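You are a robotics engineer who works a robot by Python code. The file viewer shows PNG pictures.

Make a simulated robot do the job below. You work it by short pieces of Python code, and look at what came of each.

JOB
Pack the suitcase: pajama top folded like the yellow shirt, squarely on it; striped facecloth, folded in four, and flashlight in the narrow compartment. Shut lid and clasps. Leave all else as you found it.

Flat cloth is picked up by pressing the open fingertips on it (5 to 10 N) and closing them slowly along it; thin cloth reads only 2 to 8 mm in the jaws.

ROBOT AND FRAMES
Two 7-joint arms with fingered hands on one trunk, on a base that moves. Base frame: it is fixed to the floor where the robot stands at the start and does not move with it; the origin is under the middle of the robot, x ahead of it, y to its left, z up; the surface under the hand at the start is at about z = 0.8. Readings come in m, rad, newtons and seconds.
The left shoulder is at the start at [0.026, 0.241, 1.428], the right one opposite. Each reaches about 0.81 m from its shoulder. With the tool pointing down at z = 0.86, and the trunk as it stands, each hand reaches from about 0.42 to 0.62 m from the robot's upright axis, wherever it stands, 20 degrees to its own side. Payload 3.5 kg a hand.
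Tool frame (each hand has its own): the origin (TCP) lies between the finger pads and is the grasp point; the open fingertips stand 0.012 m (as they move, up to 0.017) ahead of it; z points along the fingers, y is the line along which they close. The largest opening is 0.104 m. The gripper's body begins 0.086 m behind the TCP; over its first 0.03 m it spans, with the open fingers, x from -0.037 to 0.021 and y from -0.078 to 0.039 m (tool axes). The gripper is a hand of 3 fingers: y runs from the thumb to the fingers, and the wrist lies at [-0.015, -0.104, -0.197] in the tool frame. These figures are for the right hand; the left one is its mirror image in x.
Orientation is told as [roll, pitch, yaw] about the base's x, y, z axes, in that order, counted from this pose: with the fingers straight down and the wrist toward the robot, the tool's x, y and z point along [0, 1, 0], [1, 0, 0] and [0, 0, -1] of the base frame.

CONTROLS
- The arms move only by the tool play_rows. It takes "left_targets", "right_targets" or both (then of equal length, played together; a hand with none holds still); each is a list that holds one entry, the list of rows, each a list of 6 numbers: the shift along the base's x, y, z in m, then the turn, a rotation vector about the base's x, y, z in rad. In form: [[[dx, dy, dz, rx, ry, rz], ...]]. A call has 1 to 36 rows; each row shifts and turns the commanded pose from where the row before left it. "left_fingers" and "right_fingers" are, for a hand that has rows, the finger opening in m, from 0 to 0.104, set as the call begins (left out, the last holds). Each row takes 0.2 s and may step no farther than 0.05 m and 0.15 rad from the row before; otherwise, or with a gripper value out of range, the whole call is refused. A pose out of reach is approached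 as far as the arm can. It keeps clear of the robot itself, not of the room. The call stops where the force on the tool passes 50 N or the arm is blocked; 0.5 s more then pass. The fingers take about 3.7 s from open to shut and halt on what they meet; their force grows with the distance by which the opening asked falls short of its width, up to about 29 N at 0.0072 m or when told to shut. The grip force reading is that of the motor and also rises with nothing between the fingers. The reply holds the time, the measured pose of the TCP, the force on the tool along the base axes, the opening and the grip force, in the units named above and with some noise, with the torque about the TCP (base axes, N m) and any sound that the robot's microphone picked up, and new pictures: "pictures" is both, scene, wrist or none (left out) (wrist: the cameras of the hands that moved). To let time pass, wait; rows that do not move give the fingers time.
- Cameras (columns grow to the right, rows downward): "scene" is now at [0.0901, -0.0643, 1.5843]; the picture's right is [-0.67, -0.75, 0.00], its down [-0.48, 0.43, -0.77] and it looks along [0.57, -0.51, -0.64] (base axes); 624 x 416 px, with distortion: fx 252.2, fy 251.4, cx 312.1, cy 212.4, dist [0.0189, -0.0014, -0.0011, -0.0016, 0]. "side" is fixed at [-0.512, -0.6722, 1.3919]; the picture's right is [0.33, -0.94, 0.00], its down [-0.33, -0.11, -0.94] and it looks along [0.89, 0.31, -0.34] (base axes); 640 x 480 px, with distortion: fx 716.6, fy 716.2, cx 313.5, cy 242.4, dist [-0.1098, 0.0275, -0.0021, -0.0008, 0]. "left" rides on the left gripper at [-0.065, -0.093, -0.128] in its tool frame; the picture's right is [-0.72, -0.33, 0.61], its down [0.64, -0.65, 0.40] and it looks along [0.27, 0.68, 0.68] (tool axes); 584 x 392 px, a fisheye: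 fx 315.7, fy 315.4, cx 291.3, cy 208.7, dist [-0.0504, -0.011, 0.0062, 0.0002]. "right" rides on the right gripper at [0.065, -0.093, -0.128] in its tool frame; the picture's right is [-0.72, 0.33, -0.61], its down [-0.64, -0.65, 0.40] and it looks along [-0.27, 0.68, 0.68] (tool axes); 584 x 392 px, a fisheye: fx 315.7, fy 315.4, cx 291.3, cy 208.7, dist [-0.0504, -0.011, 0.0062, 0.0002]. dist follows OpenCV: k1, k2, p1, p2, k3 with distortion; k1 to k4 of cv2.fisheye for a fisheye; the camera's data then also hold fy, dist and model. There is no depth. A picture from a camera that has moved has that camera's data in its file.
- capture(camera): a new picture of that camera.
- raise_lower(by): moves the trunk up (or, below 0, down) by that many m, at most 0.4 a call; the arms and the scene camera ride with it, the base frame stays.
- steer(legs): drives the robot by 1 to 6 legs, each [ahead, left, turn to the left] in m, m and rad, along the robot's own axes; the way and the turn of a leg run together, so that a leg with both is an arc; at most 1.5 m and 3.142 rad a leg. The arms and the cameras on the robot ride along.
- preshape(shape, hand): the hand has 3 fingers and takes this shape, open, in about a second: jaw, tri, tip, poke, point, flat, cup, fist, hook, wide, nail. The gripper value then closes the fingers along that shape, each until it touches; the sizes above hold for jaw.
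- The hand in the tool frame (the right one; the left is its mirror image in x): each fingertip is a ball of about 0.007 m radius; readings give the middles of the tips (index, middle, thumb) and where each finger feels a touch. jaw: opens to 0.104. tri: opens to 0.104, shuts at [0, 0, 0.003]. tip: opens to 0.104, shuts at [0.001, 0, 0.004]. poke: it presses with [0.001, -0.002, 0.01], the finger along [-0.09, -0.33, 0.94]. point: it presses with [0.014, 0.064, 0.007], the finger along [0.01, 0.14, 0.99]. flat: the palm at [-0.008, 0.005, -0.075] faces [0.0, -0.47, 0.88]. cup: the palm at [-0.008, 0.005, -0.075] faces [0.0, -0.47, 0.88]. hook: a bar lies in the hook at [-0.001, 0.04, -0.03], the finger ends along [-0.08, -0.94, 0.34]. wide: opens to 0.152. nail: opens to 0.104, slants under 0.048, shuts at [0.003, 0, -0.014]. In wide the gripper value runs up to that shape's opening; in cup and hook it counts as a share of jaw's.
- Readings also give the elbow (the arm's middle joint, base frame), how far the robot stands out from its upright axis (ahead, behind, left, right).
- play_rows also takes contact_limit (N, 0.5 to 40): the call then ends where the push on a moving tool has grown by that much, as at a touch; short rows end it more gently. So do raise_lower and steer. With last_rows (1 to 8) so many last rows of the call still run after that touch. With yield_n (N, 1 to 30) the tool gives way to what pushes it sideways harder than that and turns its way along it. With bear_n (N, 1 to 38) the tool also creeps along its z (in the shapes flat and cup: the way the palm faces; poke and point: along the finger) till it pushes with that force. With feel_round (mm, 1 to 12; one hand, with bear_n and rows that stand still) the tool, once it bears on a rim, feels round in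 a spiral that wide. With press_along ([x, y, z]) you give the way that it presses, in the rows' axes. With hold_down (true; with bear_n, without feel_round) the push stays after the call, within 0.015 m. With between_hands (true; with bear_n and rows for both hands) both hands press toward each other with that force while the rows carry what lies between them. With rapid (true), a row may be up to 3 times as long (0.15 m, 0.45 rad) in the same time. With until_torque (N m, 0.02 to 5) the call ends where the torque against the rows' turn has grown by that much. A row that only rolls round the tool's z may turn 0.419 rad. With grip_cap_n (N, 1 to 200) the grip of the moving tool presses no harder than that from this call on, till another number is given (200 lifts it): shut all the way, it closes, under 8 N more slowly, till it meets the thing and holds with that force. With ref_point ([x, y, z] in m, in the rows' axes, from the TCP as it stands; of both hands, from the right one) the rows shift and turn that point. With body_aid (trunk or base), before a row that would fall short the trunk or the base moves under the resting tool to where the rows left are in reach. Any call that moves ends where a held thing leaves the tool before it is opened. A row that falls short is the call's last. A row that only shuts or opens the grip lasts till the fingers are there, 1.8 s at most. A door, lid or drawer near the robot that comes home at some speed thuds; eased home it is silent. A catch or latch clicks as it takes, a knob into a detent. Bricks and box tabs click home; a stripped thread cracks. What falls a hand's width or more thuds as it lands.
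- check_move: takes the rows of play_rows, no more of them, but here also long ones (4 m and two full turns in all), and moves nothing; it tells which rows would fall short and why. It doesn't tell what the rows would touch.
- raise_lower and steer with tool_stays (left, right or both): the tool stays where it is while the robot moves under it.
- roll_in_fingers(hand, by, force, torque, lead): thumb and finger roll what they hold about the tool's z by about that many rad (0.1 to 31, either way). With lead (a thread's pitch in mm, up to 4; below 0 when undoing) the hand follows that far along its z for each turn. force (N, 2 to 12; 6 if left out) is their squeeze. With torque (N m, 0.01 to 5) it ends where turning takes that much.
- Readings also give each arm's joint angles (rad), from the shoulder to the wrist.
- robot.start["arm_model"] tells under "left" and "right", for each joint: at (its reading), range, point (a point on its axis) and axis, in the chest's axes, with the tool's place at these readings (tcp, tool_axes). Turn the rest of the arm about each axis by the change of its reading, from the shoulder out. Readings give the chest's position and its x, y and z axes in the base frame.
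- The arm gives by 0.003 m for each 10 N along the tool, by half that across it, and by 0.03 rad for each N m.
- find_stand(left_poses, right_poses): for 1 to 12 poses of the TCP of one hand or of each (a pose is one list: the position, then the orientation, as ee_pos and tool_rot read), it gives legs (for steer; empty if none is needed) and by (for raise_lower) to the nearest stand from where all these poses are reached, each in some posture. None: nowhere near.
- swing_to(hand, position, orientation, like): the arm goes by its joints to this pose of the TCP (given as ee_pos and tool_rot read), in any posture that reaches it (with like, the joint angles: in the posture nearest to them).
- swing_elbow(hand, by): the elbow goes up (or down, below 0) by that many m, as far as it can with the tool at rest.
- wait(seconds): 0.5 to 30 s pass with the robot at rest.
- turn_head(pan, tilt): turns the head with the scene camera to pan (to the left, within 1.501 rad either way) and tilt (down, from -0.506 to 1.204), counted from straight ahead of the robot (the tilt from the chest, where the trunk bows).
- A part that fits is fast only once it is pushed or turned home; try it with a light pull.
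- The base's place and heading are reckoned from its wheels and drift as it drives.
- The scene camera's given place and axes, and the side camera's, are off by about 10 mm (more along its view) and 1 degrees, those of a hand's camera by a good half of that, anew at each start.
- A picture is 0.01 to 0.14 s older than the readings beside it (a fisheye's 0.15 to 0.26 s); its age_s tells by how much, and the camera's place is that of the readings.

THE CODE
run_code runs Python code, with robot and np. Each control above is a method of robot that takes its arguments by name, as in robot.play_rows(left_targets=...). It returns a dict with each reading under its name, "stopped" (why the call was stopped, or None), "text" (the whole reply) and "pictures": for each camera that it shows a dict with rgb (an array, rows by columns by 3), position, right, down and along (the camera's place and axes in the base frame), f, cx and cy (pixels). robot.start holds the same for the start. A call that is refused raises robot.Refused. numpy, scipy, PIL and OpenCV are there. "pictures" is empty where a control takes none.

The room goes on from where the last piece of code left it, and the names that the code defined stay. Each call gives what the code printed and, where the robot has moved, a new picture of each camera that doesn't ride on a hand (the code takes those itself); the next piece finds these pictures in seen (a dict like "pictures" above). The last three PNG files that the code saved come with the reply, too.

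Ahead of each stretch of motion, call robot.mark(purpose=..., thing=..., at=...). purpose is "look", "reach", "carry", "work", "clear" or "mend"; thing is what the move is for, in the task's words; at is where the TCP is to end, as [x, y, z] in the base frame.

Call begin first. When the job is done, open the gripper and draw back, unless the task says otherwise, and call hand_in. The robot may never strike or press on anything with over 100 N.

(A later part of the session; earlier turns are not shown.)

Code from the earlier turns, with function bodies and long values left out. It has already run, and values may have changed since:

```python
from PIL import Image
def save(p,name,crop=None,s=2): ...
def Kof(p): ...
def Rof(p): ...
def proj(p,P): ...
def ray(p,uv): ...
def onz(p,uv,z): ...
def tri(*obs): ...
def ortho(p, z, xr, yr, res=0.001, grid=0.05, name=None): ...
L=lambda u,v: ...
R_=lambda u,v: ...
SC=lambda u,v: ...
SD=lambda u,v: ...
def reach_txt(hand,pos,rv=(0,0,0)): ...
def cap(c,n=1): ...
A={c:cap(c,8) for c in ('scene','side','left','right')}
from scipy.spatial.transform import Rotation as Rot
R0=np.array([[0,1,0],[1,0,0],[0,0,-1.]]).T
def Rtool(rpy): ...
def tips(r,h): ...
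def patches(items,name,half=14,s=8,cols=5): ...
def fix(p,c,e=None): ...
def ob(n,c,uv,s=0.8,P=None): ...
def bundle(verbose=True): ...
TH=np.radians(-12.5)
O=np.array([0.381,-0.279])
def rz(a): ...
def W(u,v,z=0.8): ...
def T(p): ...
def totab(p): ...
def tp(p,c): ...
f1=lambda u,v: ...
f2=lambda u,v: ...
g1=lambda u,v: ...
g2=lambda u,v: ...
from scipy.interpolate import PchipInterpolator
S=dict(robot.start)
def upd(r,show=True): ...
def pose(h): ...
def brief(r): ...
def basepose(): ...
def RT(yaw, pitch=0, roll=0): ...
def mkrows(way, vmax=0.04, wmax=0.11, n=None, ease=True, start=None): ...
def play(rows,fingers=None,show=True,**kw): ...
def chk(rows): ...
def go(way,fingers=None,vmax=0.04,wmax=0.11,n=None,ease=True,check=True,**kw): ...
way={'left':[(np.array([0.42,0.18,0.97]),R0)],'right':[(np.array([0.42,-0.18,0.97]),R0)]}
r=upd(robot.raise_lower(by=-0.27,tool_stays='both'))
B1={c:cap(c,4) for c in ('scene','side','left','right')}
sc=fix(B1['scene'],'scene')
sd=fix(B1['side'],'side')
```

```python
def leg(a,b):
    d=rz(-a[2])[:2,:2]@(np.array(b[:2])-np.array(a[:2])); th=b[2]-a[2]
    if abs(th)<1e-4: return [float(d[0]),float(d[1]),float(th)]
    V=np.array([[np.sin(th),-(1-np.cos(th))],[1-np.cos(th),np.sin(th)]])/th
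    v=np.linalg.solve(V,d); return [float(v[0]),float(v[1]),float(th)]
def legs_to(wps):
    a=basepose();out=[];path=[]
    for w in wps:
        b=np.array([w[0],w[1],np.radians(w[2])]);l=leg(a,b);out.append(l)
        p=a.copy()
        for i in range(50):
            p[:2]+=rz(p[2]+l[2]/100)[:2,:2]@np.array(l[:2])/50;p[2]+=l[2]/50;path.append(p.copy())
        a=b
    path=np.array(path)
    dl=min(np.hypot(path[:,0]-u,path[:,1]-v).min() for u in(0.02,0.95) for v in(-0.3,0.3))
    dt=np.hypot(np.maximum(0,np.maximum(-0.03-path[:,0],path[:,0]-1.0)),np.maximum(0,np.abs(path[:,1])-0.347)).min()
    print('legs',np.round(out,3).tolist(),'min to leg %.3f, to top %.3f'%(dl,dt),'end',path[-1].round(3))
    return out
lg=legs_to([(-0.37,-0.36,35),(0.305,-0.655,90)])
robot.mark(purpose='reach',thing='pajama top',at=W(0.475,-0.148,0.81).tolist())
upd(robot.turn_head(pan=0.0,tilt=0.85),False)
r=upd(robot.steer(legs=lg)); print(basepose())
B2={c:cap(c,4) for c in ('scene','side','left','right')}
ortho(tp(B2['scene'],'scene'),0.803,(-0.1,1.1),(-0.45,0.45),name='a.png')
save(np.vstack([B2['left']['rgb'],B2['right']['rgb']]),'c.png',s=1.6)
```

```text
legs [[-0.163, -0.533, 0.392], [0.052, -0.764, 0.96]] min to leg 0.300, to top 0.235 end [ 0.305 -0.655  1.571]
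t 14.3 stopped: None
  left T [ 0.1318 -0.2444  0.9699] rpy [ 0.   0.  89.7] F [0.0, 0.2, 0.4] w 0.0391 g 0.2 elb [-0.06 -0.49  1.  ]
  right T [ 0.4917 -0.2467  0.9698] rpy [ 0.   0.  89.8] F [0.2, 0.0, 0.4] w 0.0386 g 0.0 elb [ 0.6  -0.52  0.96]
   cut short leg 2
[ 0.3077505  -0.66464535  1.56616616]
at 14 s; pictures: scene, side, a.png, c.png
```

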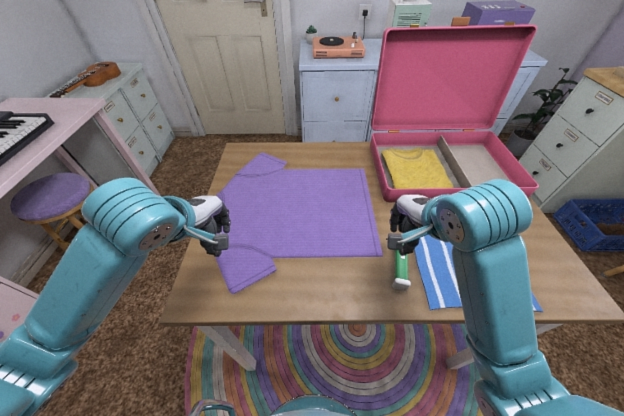

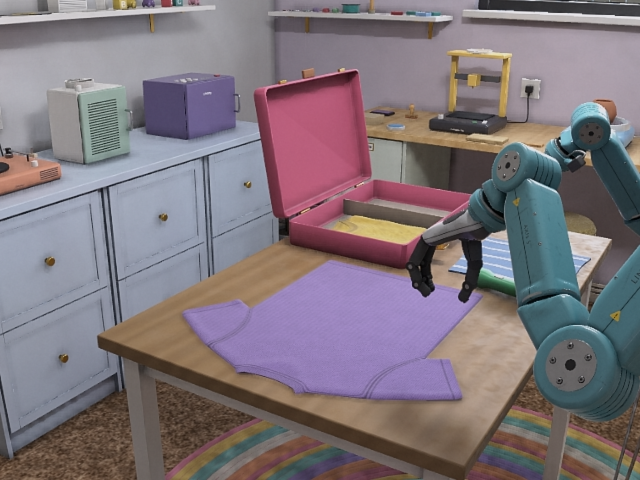

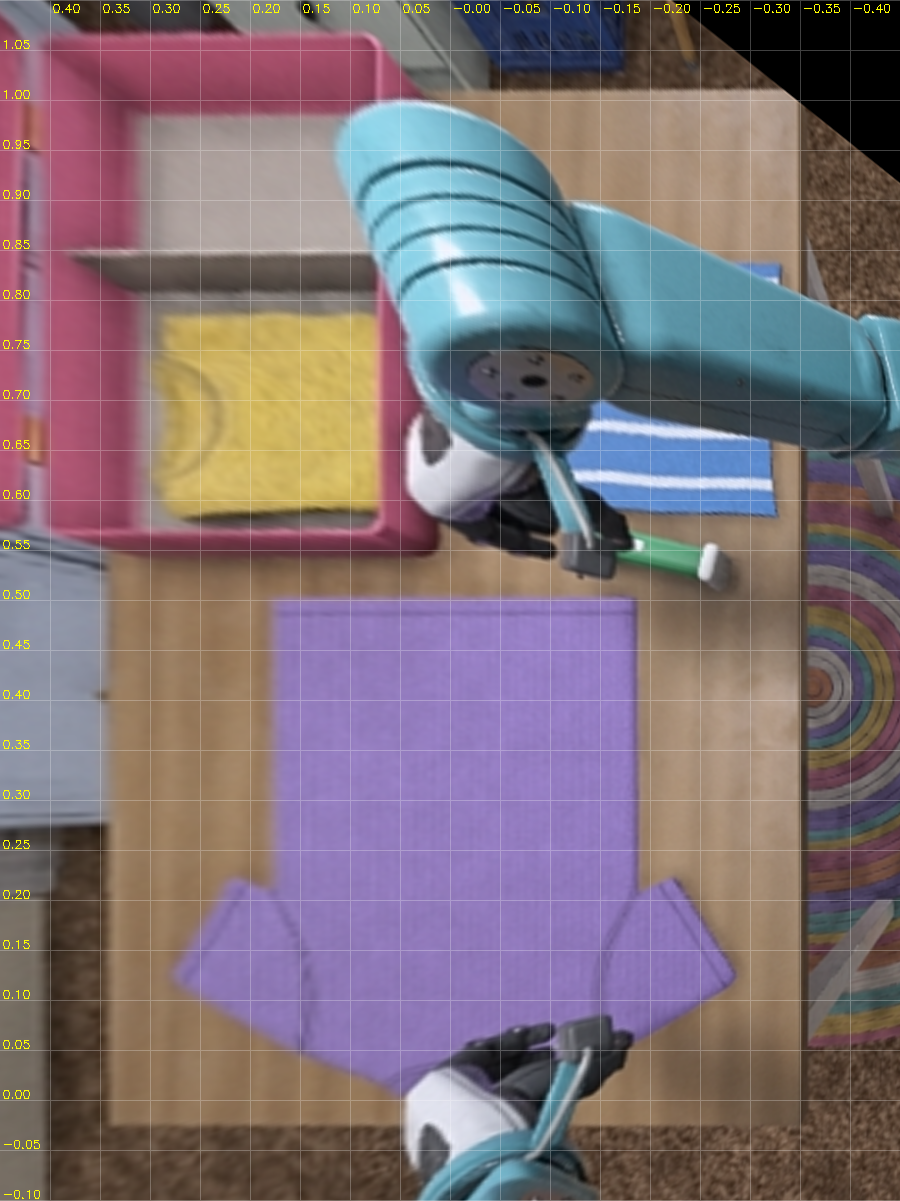

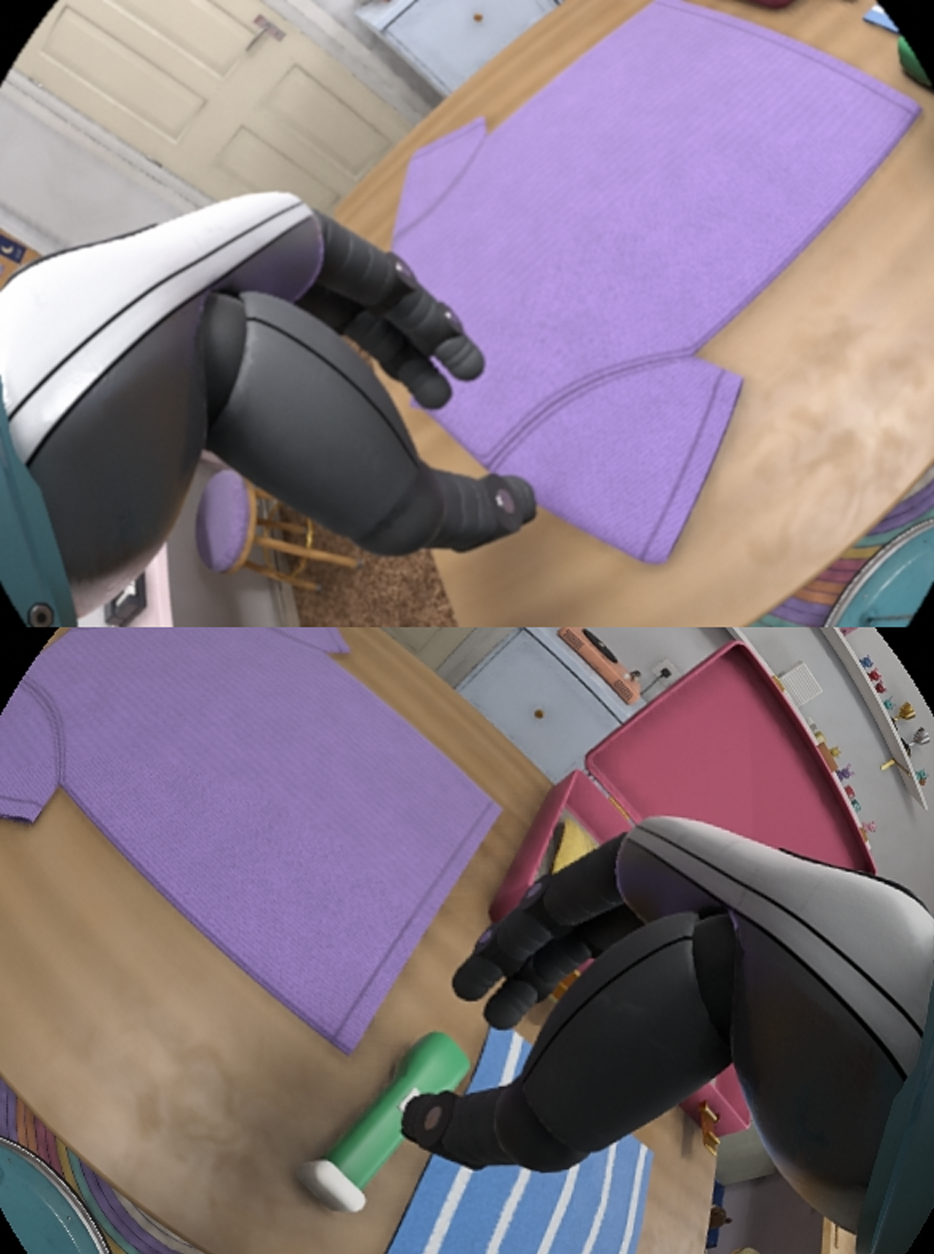

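```python
print(r['text'])
ortho(tp(B2['scene'],'scene'),0.0,(-1.5,2.2),(-1.0,1.8),res=0.0032,grid=0.2,name='a.png')
im1=ortho(tp(B2['left'],'left'),0.803,(-0.05,0.6),(-0.35,0.3),res=0.001)
im2=ortho(tp(B2['right'],'right'),0.803,(-0.05,0.6),(-0.35,0.3),res=0.001)
Image.fromarray(np.hstack([im1,im2])).save('b.png')
ortho(tp(B2['scene'],'scene'),0.818,(0.5,1.05),(-0.1,0.45),res=0.0006,name='c.png')
```

```text
time: 14.3
left_ee_pos: [0.4568, -0.5461, 0.9699]
left_tool_rot: [0.0, 0.0, 1.347]
left_force: [0.0, 0.2, 0.4]
left_ft_torque: [-0.05, 0.0, 0.0]
left_gripper_width: 0.0391
left_finger_force: 0.2
left_shape: jaw
left_fingertips: [[-0.0063, 0.0271, 0.0042], [0.0105, 0.0272, 0.0045], [0.0001, -0.0279, 0.0031]]
left_joint angles: [0.468, 0.496, -0.506, 2.356, 0.283, -1.848, 0.724]
left_elbow: [0.216, -0.741, 1.0]
right_ee_pos: [0.8076, -0.6263, 0.9698]
right_tool_rot: [0.0, 0.0, 1.349]
right_force: [0.2, 0.0, 0.4]
right_ft_torque: [-0.03, 0.03, 0.01]
right_gripper_width: 0.0386
right_finger_force: 0.0
right_shape: jaw
right_fingertips: [[0.0064, 0.0259, 0.0045], [-0.0111, 0.0269, 0.004], [-0.0002, -0.0286, 0.003]]
right_joint angles: [0.326, 0.175, -0.281, 2.36, 0.042, -1.909, 0.34]
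right_elbow: [0.85, -0.913, 0.96]
trunk travel left (down, up): [-0.34, 0.414]
robot x, y, heading: [0.5376, -0.9945, 1.348]
stands out: [0.48, 0.24, 0.44, 0.34]
chest position: [0.5474, -0.9616, 1.2464]
chest axes: [[0.2193, 0.9708, -0.0973], [-0.9754, 0.2204, 0.0001], [0.0216, 0.0949, 0.9953]]
head pan, tilt: [-0.002, 0.848]
cut short: leg 2
at 14 s; pictures: a.png, b.png, c.png
```

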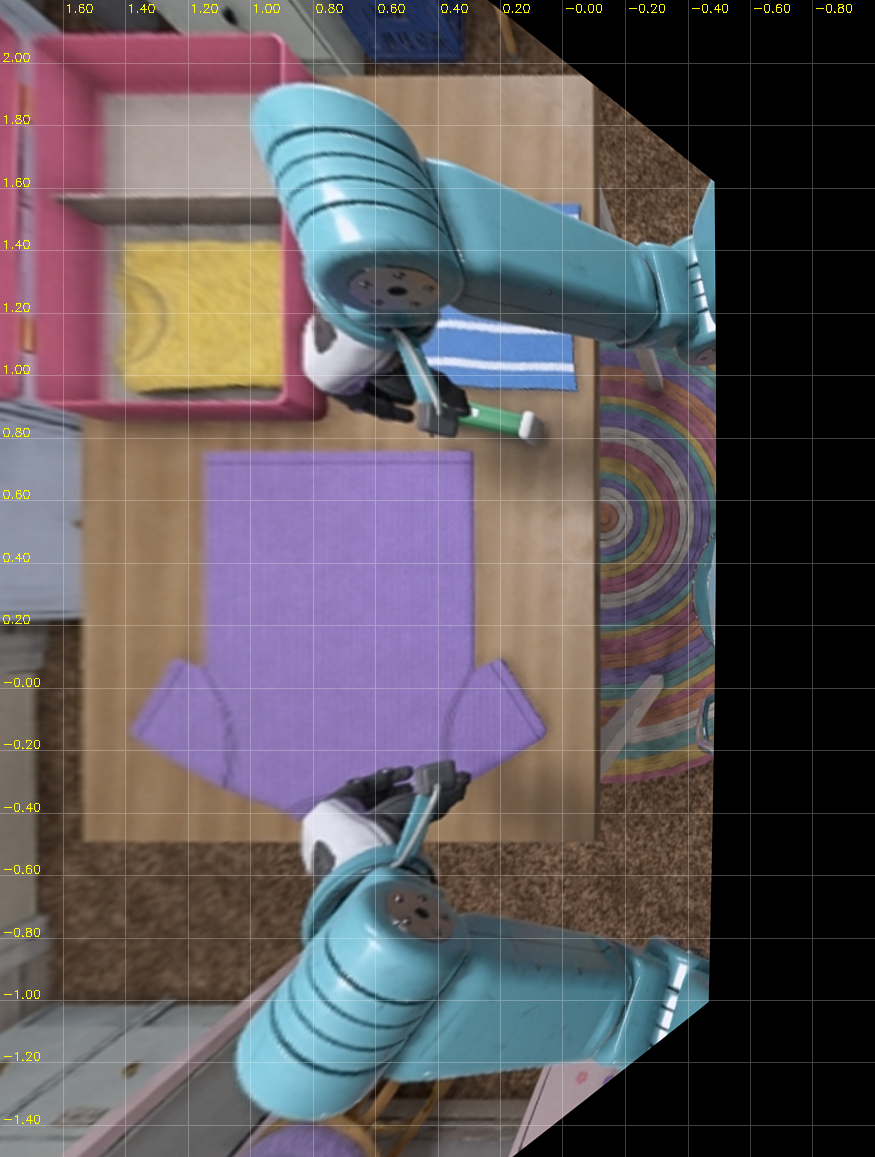

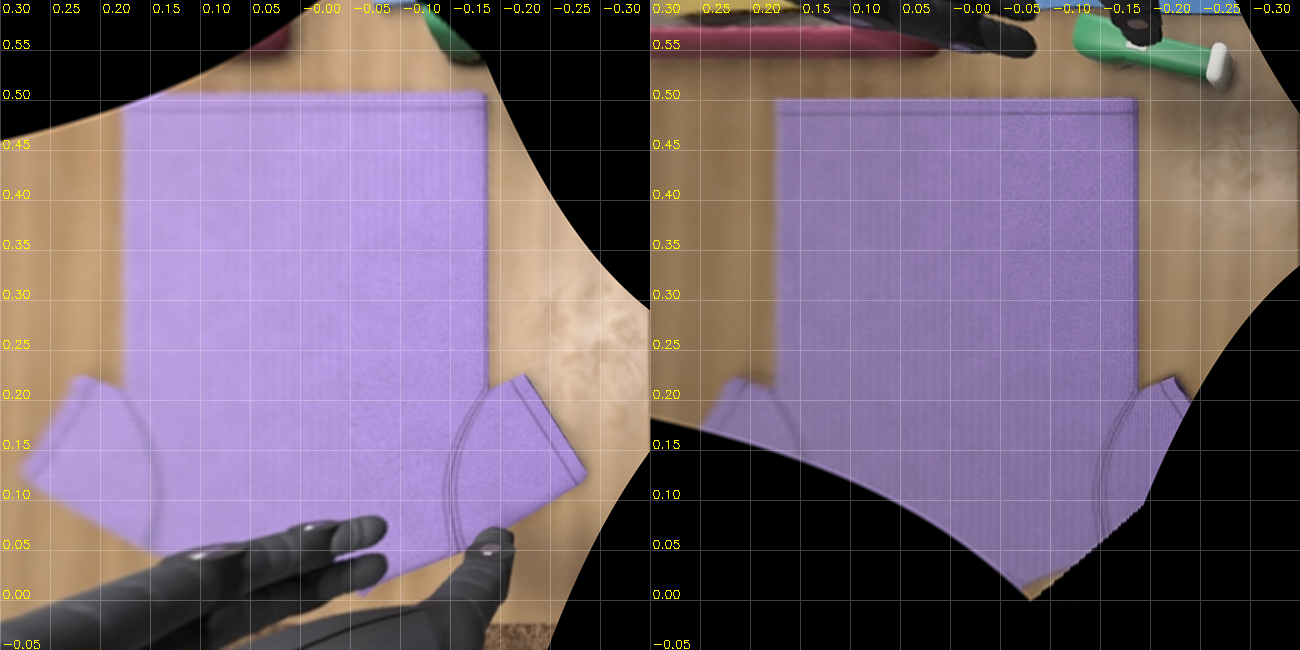

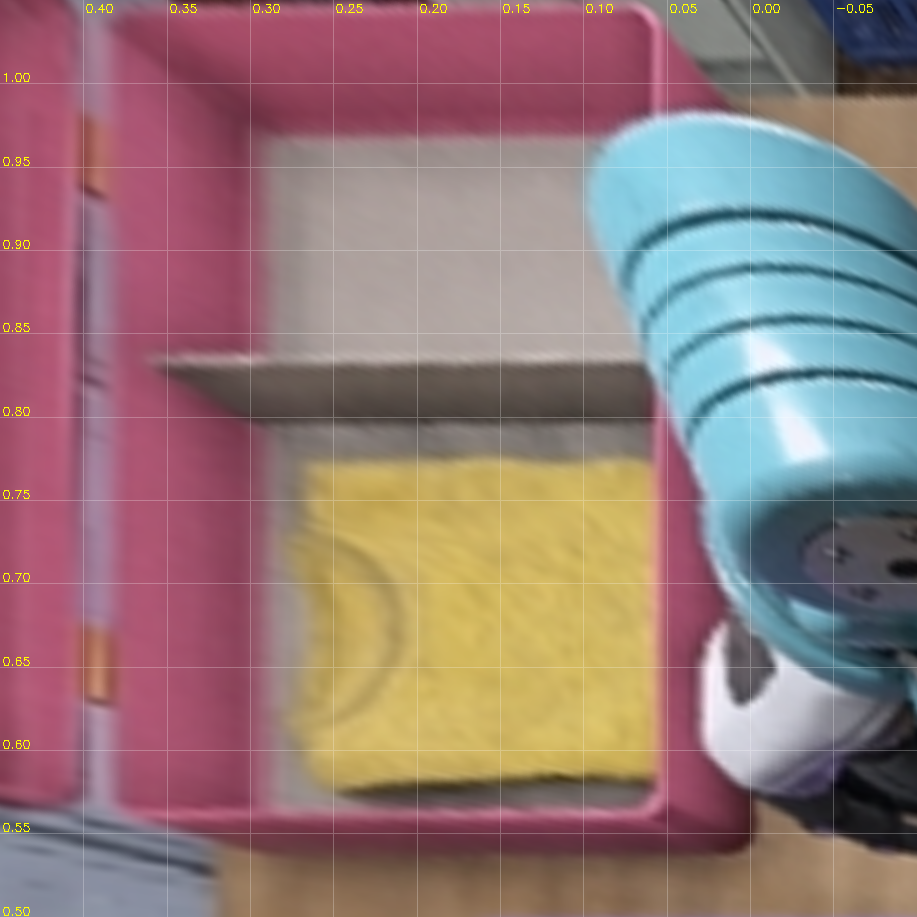

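```python
def shiftO(du,dv):
    global O
    O=O+rz(TH)[:2,:2]@np.array([du,dv])
shiftO(0.001,-0.006)
gl=(0.137,-0.237); gr=(0.478,-0.147)
way={'left':[(W(*gl,0.85),RT(90)),(W(*gl,0.818),RT(90))],'right':[(W(*gr,0.86),RT(90)),(W(*gr,0.818),RT(90))]}
r=go(way,vmax=0.035)
Z=np.zeros((4,6))
r=play({'left':Z,'right':Z},bear_n=7)
print(r['left_fingertips'],r['right_fingertips'])
def wr(name='c.png',n=2,s=1.6):
    global WL,WR
    WL=cap('left',n);WR=cap('right',n)
    save(np.vstack([WL['rgb'],WR['rgb']]),name,s=s)
wr()
```

```text
t 16.4 stopped: None
  left T [ 0.1369 -0.2369  0.818 ] rpy [ 0.1  0.  90.2] F [0.0, 0.4, 0.3] w 0.0391 g 0.0 elb [-0.06 -0.55  0.98]
  right T [ 0.4785 -0.1475  0.8175] rpy [ 0.   0.  89.8] F [-0.1, 0.2, 0.1] w 0.0386 g 0.1 elb [ 0.61 -0.5   0.96]
   left joints allow a turn about the tool's z of [4.014, -1.396]
   right joints allow a turn about the tool's z of [1.047, -2.269]
t 17.4 stopped: None
  left T [ 0.137  -0.2366  0.8133] rpy [ 0.  -0.2 90.3] F [-0.8, -0.6, 8.2] w 0.0396 g 0.1 elb [-0.06 -0.55  0.98]
  right T [ 0.4784 -0.1469  0.8136] rpy [-0.  -0.5 89.8] F [1.2, -0.2, 6.7] w 0.0393 g 0.1 elb [ 0.6  -0.5   0.96]
   left_mean force [-0.38, 0.06, 3.26]
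   right_mean force [0.46, -0.18, 2.73]
   left joints allow a turn about the tool's z of [4.014, -1.396]
   right joints allow a turn about the tool's z of [1.047, -2.094]
[[-0.0063, 0.0271, 0.0042], [0.0105, 0.0272, 0.0045], [0.0001, -0.0279, 0.0031]] [[0.0064, 0.0259, 0.0045], [-0.0111, 0.0269, 0.004], [-0.0002, -0.0286, 0.003]]
at 17 s; pictures: scene, side, c.png
```

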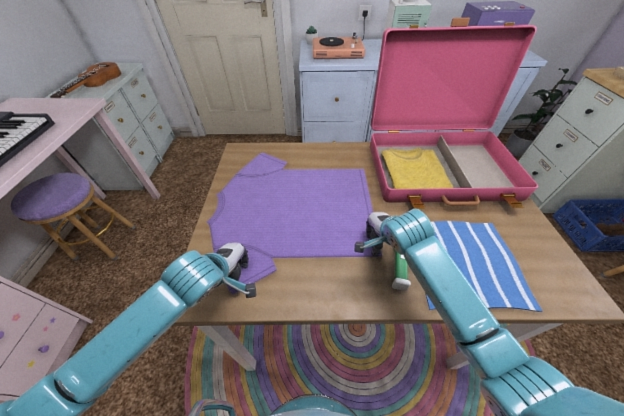

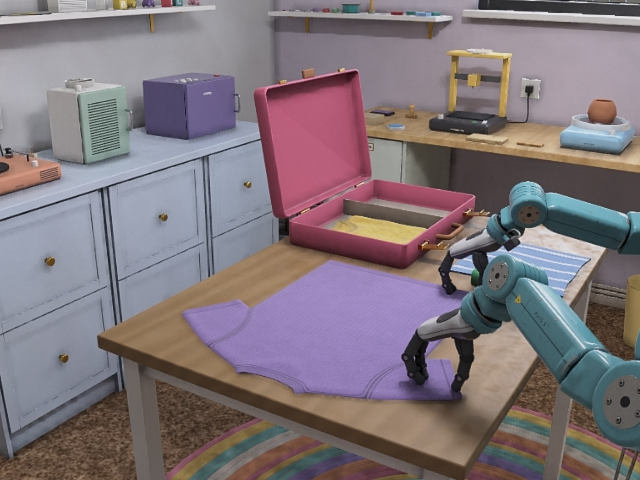

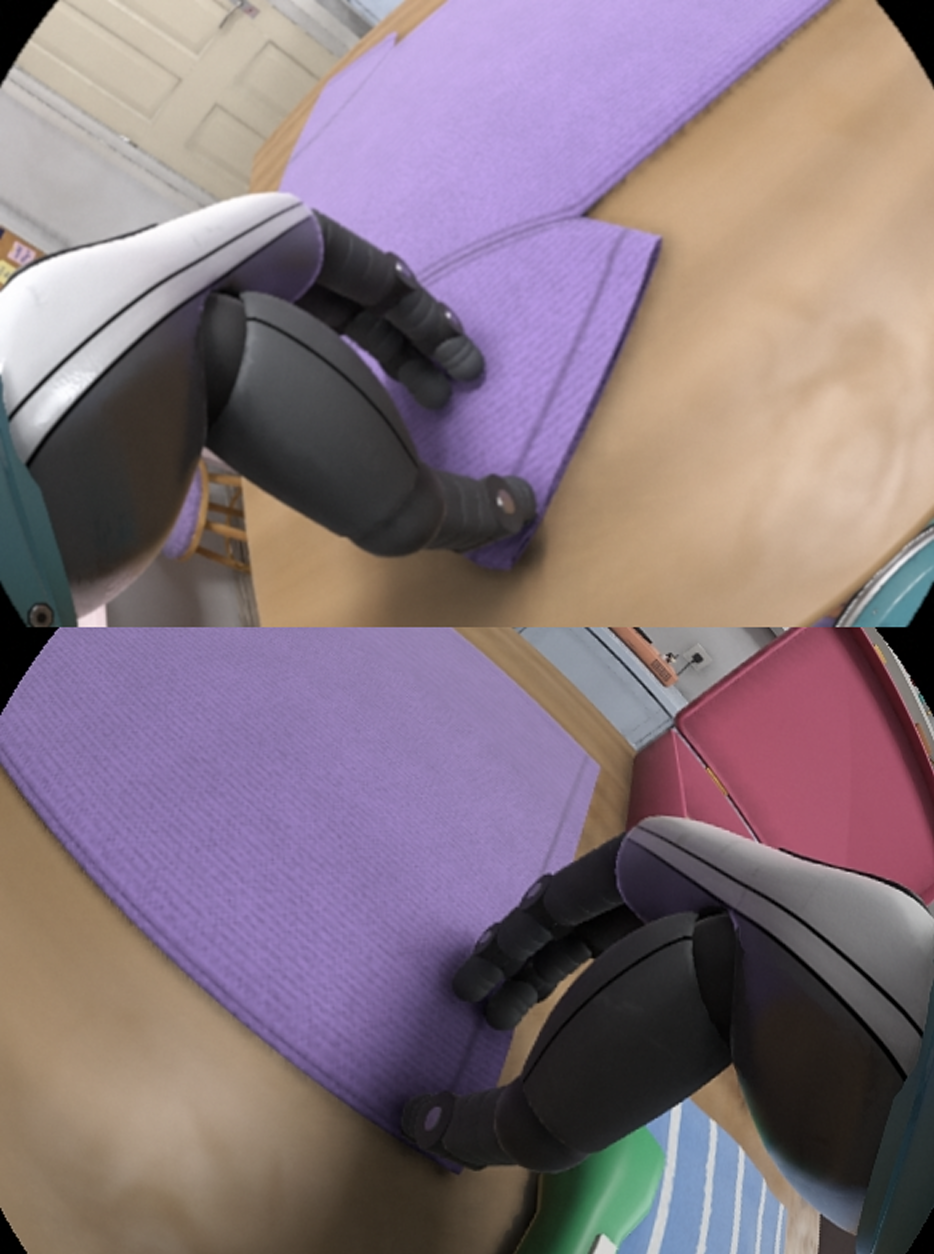

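```python
Z=np.zeros((9,6))
r=play({'left':Z,'right':Z},{'left':0,'right':0},bear_n=7)
print(r['left_fingertips'],r['right_fingertips'])
wr()
```

```text
t 21.4 stopped: None
  left T [ 0.1375 -0.2368  0.8136] rpy [ 0.  -0.1 90.2] F [-0.6, -0.8, 6.9] w 0.0 g 29.7 elb [-0.06 -0.55  0.98]
  right T [ 0.4777 -0.1466  0.8145] rpy [ 0.  -0.4 89.8] F [0.8, -0.3, 7.0] w 0.0 g 28.8 elb [ 0.6  -0.5   0.96]
   left_mean force [-0.21, -0.48, 6.86]
   right_mean force [0.61, -0.14, 7.07]
   left joints allow a turn about the tool's z of [4.014, -1.396]
   right joints allow a turn about the tool's z of [1.047, -2.094]
[[-0.0067, -0.0006, 0.0028], [0.0118, 0.003, 0.0031], [0.0022, -0.0071, 0.0033]] [[0.0073, 0.0038, 0.005], [-0.0058, 0.0052, 0.0036], [0.0014, -0.0097, 0.0041]]
at 21 s; pictures: scene, side, c.png
```

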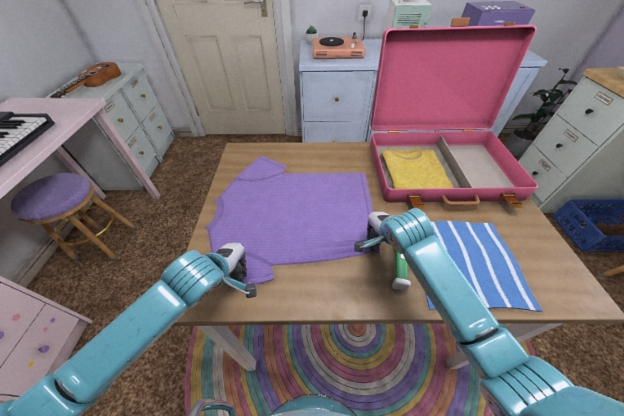

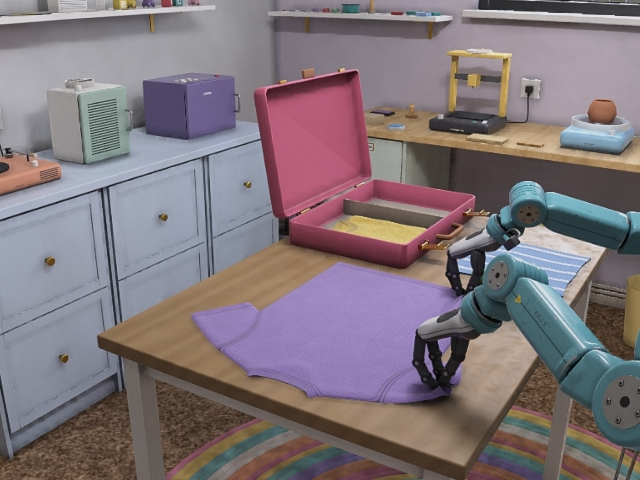

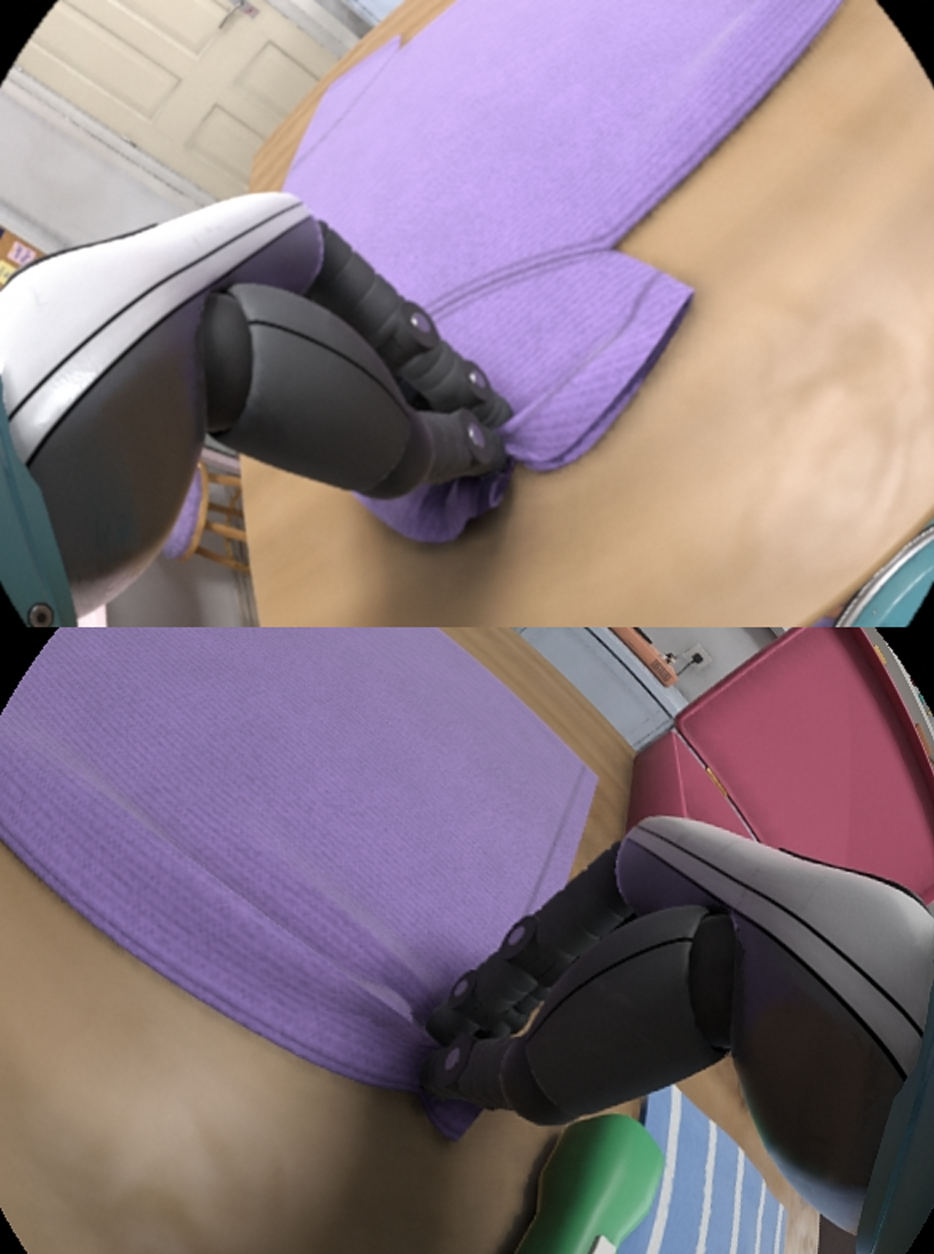

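```python
def views(z=0.803,xr=(-0.05,0.6),yr=(-0.35,0.3),res=0.001,cams=('scene','side','left','right'),name='a.png',n=2):
    global V
    V={c:cap(c,n) for c in cams}
    ims=[ortho(tp(V[c],c),z,xr,yr,res=res) for c in cams]
    if len(ims)==4: im=np.vstack([np.hstack(ims[:2]),np.hstack(ims[2:])])
    else: im=np.hstack(ims)
    Image.fromarray(im).save(name)
O_side=O-rz(TH)[:2,:2]@np.array([0.001,-0.006]); TH_side=TH
def tp(p,c):
    p=fix(p,c)
    o,th=(O_side,TH_side) if c=='side' else (O,TH)
    q=dict(p);q['position']=(p['position']-np.r_[o,0])@rz(th)
    for k in('right','down','along'): q[k]=p[k]@rz(th)
    return q
views()
```

```text
at 21 s; pictures: a.png
```

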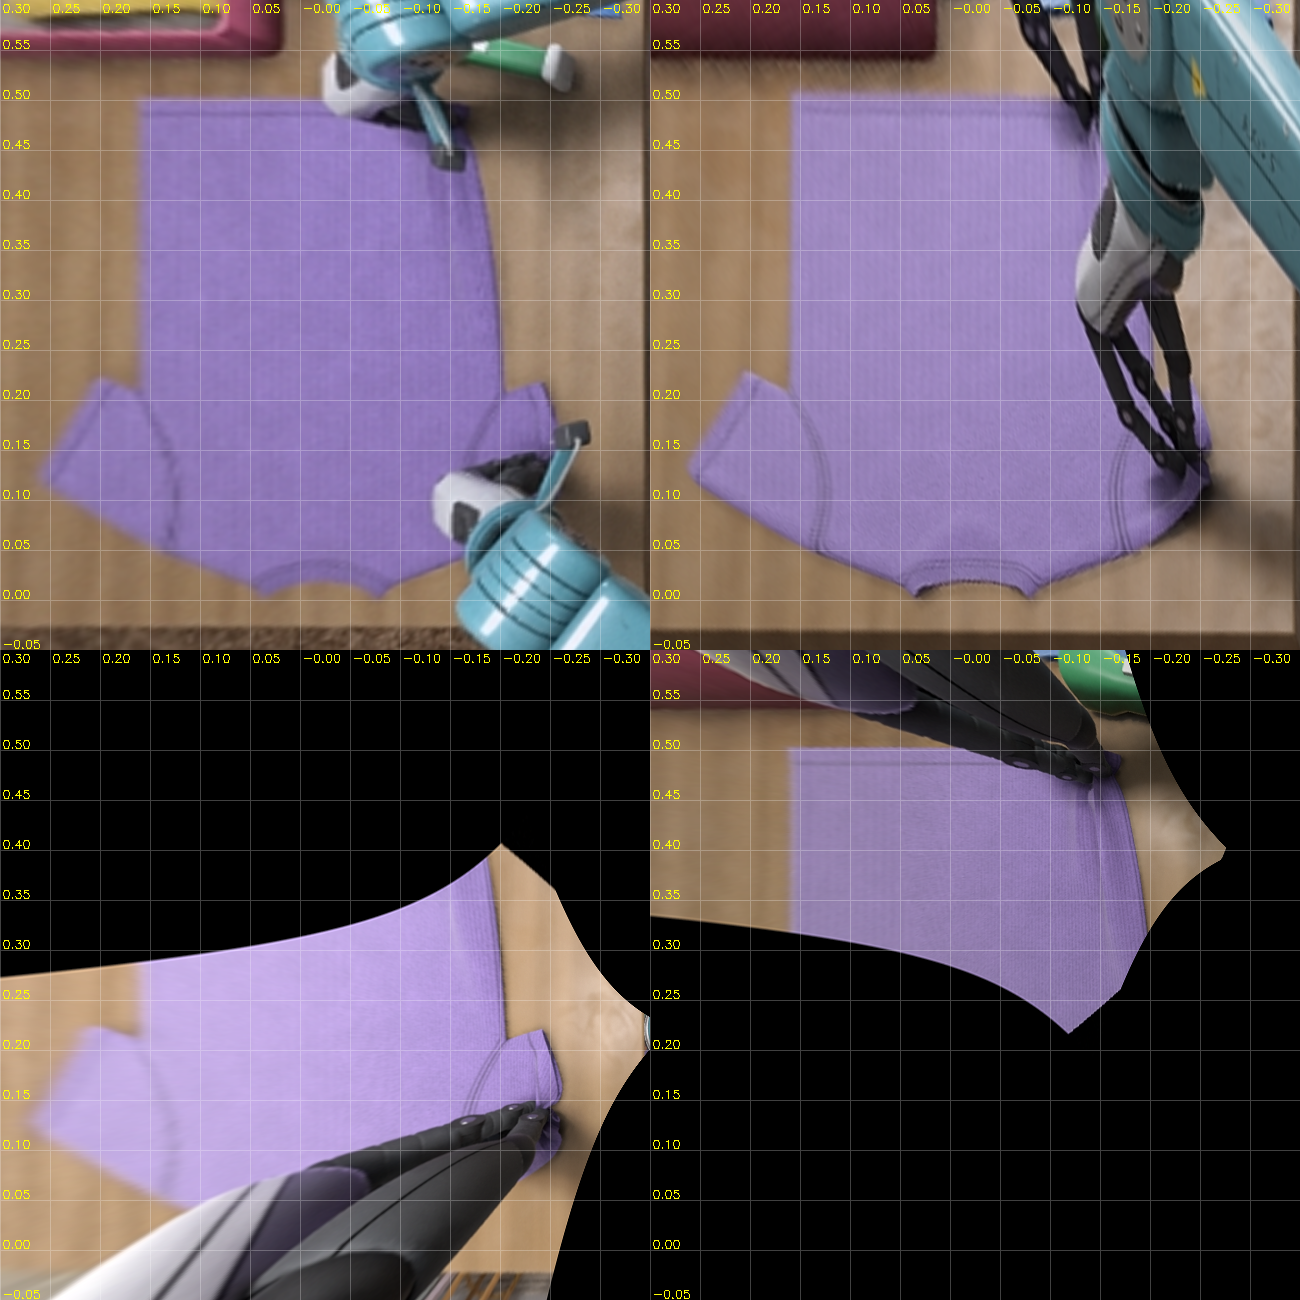

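```python
robot.mark(purpose='work',thing='pajama top',at=W(0.137,0.0,0.824).tolist())
way={'left':[(W(0.137,-0.222,0.85),RT(90,-3)),(W(0.137,-0.168,0.893),RT(90,-12))],
     'right':[(W(0.478,-0.143,0.828),RT(90,-6)),(W(0.478,-0.120,0.840),RT(90,-22))]}
r=go(way,vmax=0.022,wmax=0.08)
wr('a.png')
r=upd(robot.steer(legs=[[0.115,0,0]],tool_stays='right')); print(basepose())
wr('b.png')
way={'left':[(W(0.137,-0.018,0.86),RT(90,-25)),(W(0.137,0.001,0.825),RT(90,-35))],
     'right':[(W(0.478,-0.100,0.834),RT(90,-32)),(W(0.478,-0.087,0.823),RT(90,-40))]}
print(chk(mkrows(way,0.02,0.08)))
```

```text
t 23.5 stopped: None
  left T [ 0.1365 -0.1688  0.8895] rpy [ 0.  11.8 89.8] F [-0.8, -0.6, -0.5] w 0.0 g 28.8 elb [-0.03 -0.45  1.  ]
  right T [ 0.478  -0.1208  0.8358] rpy [ 0.3 22.4 90.3] F [0.5, 0.8, 0.1] w 0.0 g 28.8 elb [ 0.59 -0.4   1.02]
   left joints allow a turn about the tool's z of [2.269, -0.698]
   right joints allow a turn about the tool's z of [1.222, -1.047]
t 27.5 stopped: None
  left T [ 0.1378 -0.0539  0.8895] rpy [ 0.  12.2 89.6] F [-0.5, 0.6, 0.5] w 0.0 g 29.2 elb [-0.03 -0.33  1.  ]
  right T [ 0.4788 -0.1219  0.8351] rpy [ 0.2 22.3 90.1] F [0.4, 1.7, 0.5] w 0.0 g 28.6 elb [ 0.63 -0.37  0.98]
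[ 0.3100606  -0.54698205  1.56416616]
every row is in reach
at 29 s; pictures: scene, side, a.png, b.png
```

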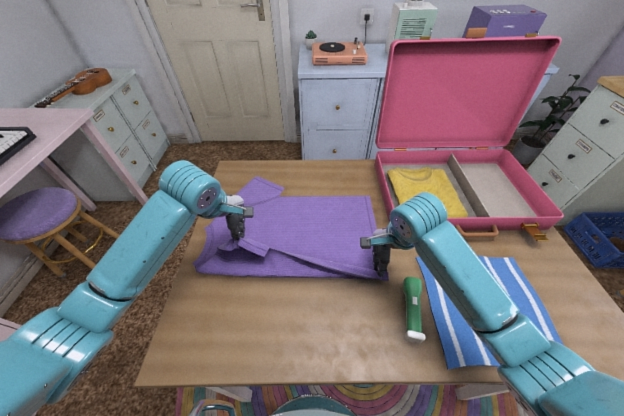

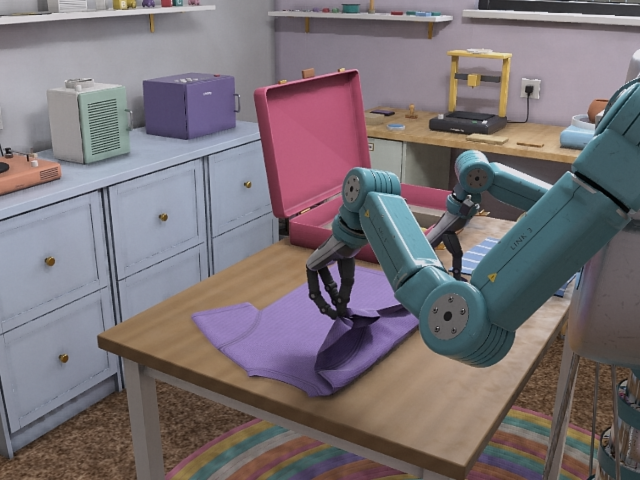

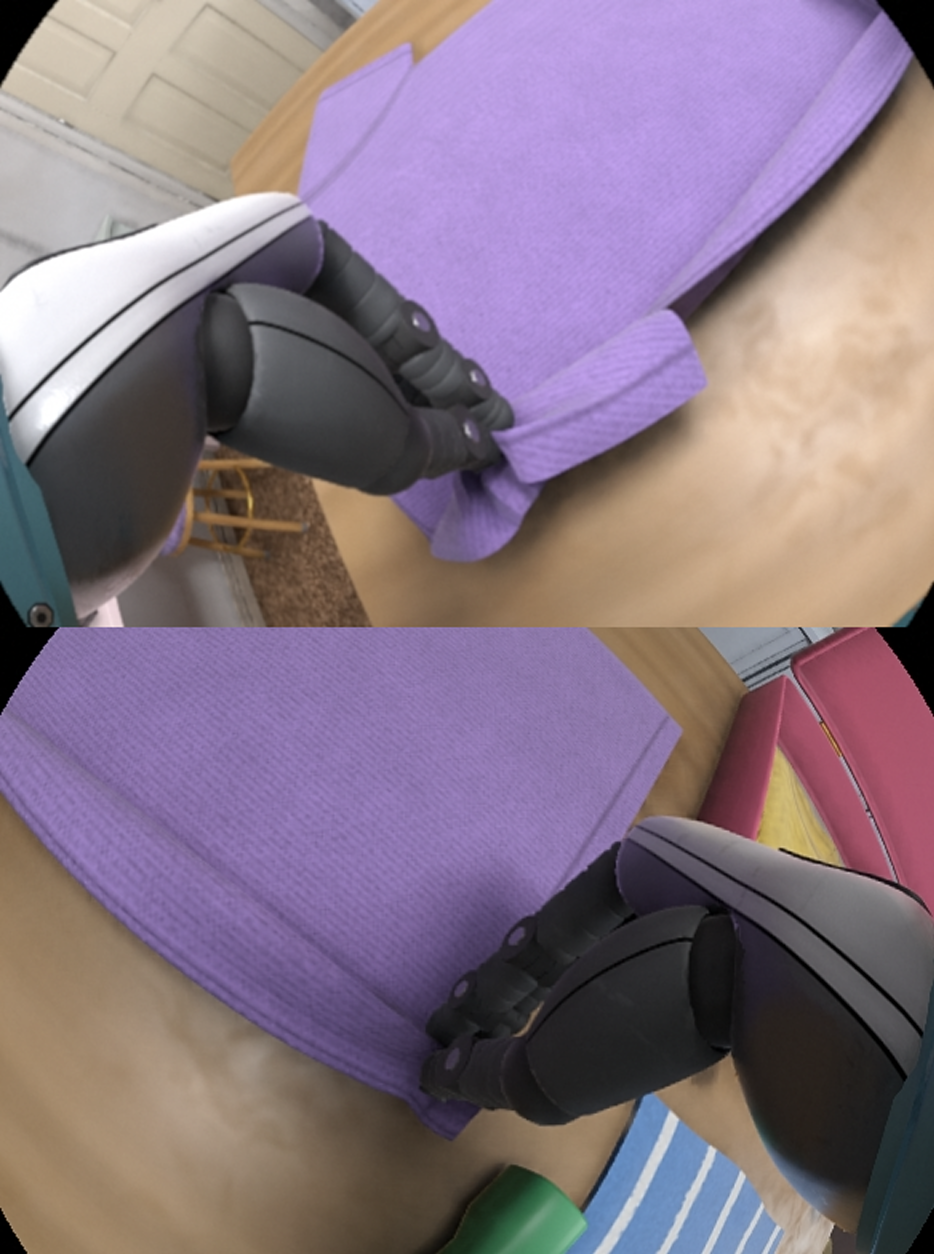

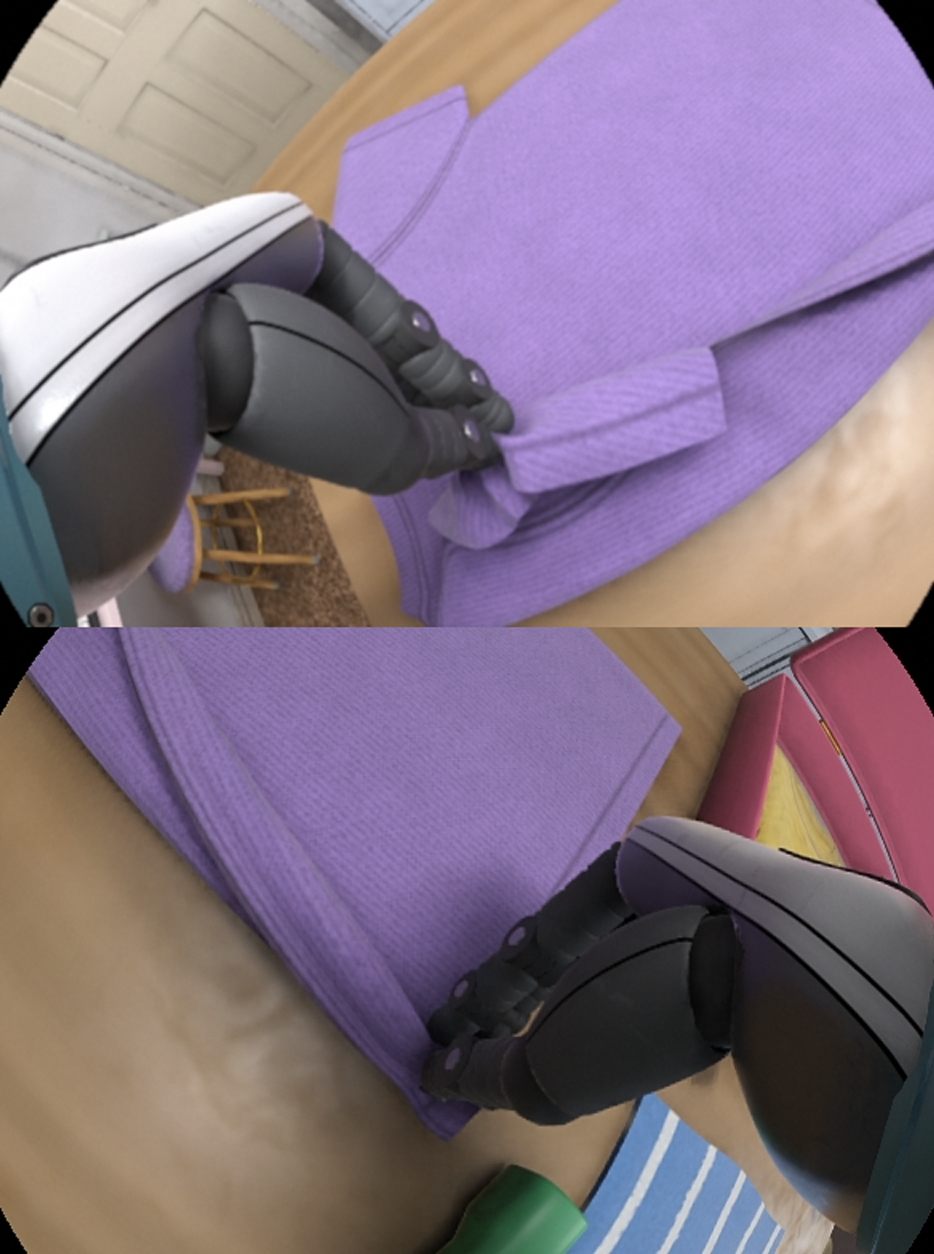

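```python
r=go(way,vmax=0.02,wmax=0.08)
wr('b.png')
views()
```

```text
t 33.4 stopped: None
  left T [0.137  0.0012 0.8254] rpy [ 0.2 35.2 90.1] F [-1.2, 0.4, 0.6] w 0.0 g 29.5 elb [ 0.05 -0.24  1.07]
  right T [ 0.4784 -0.0876  0.823 ] rpy [-0.1 39.9 89.9] F [0.6, 2.3, 0.8] w 0.0 g 28.7 elb [ 0.6  -0.3   1.02]
   left joints allow a turn about the tool's z of [0.524, -0.698]
   right joints allow a turn about the tool's z of [1.222, -1.222]
at 35 s; pictures: scene, side, b.png, a.png
```

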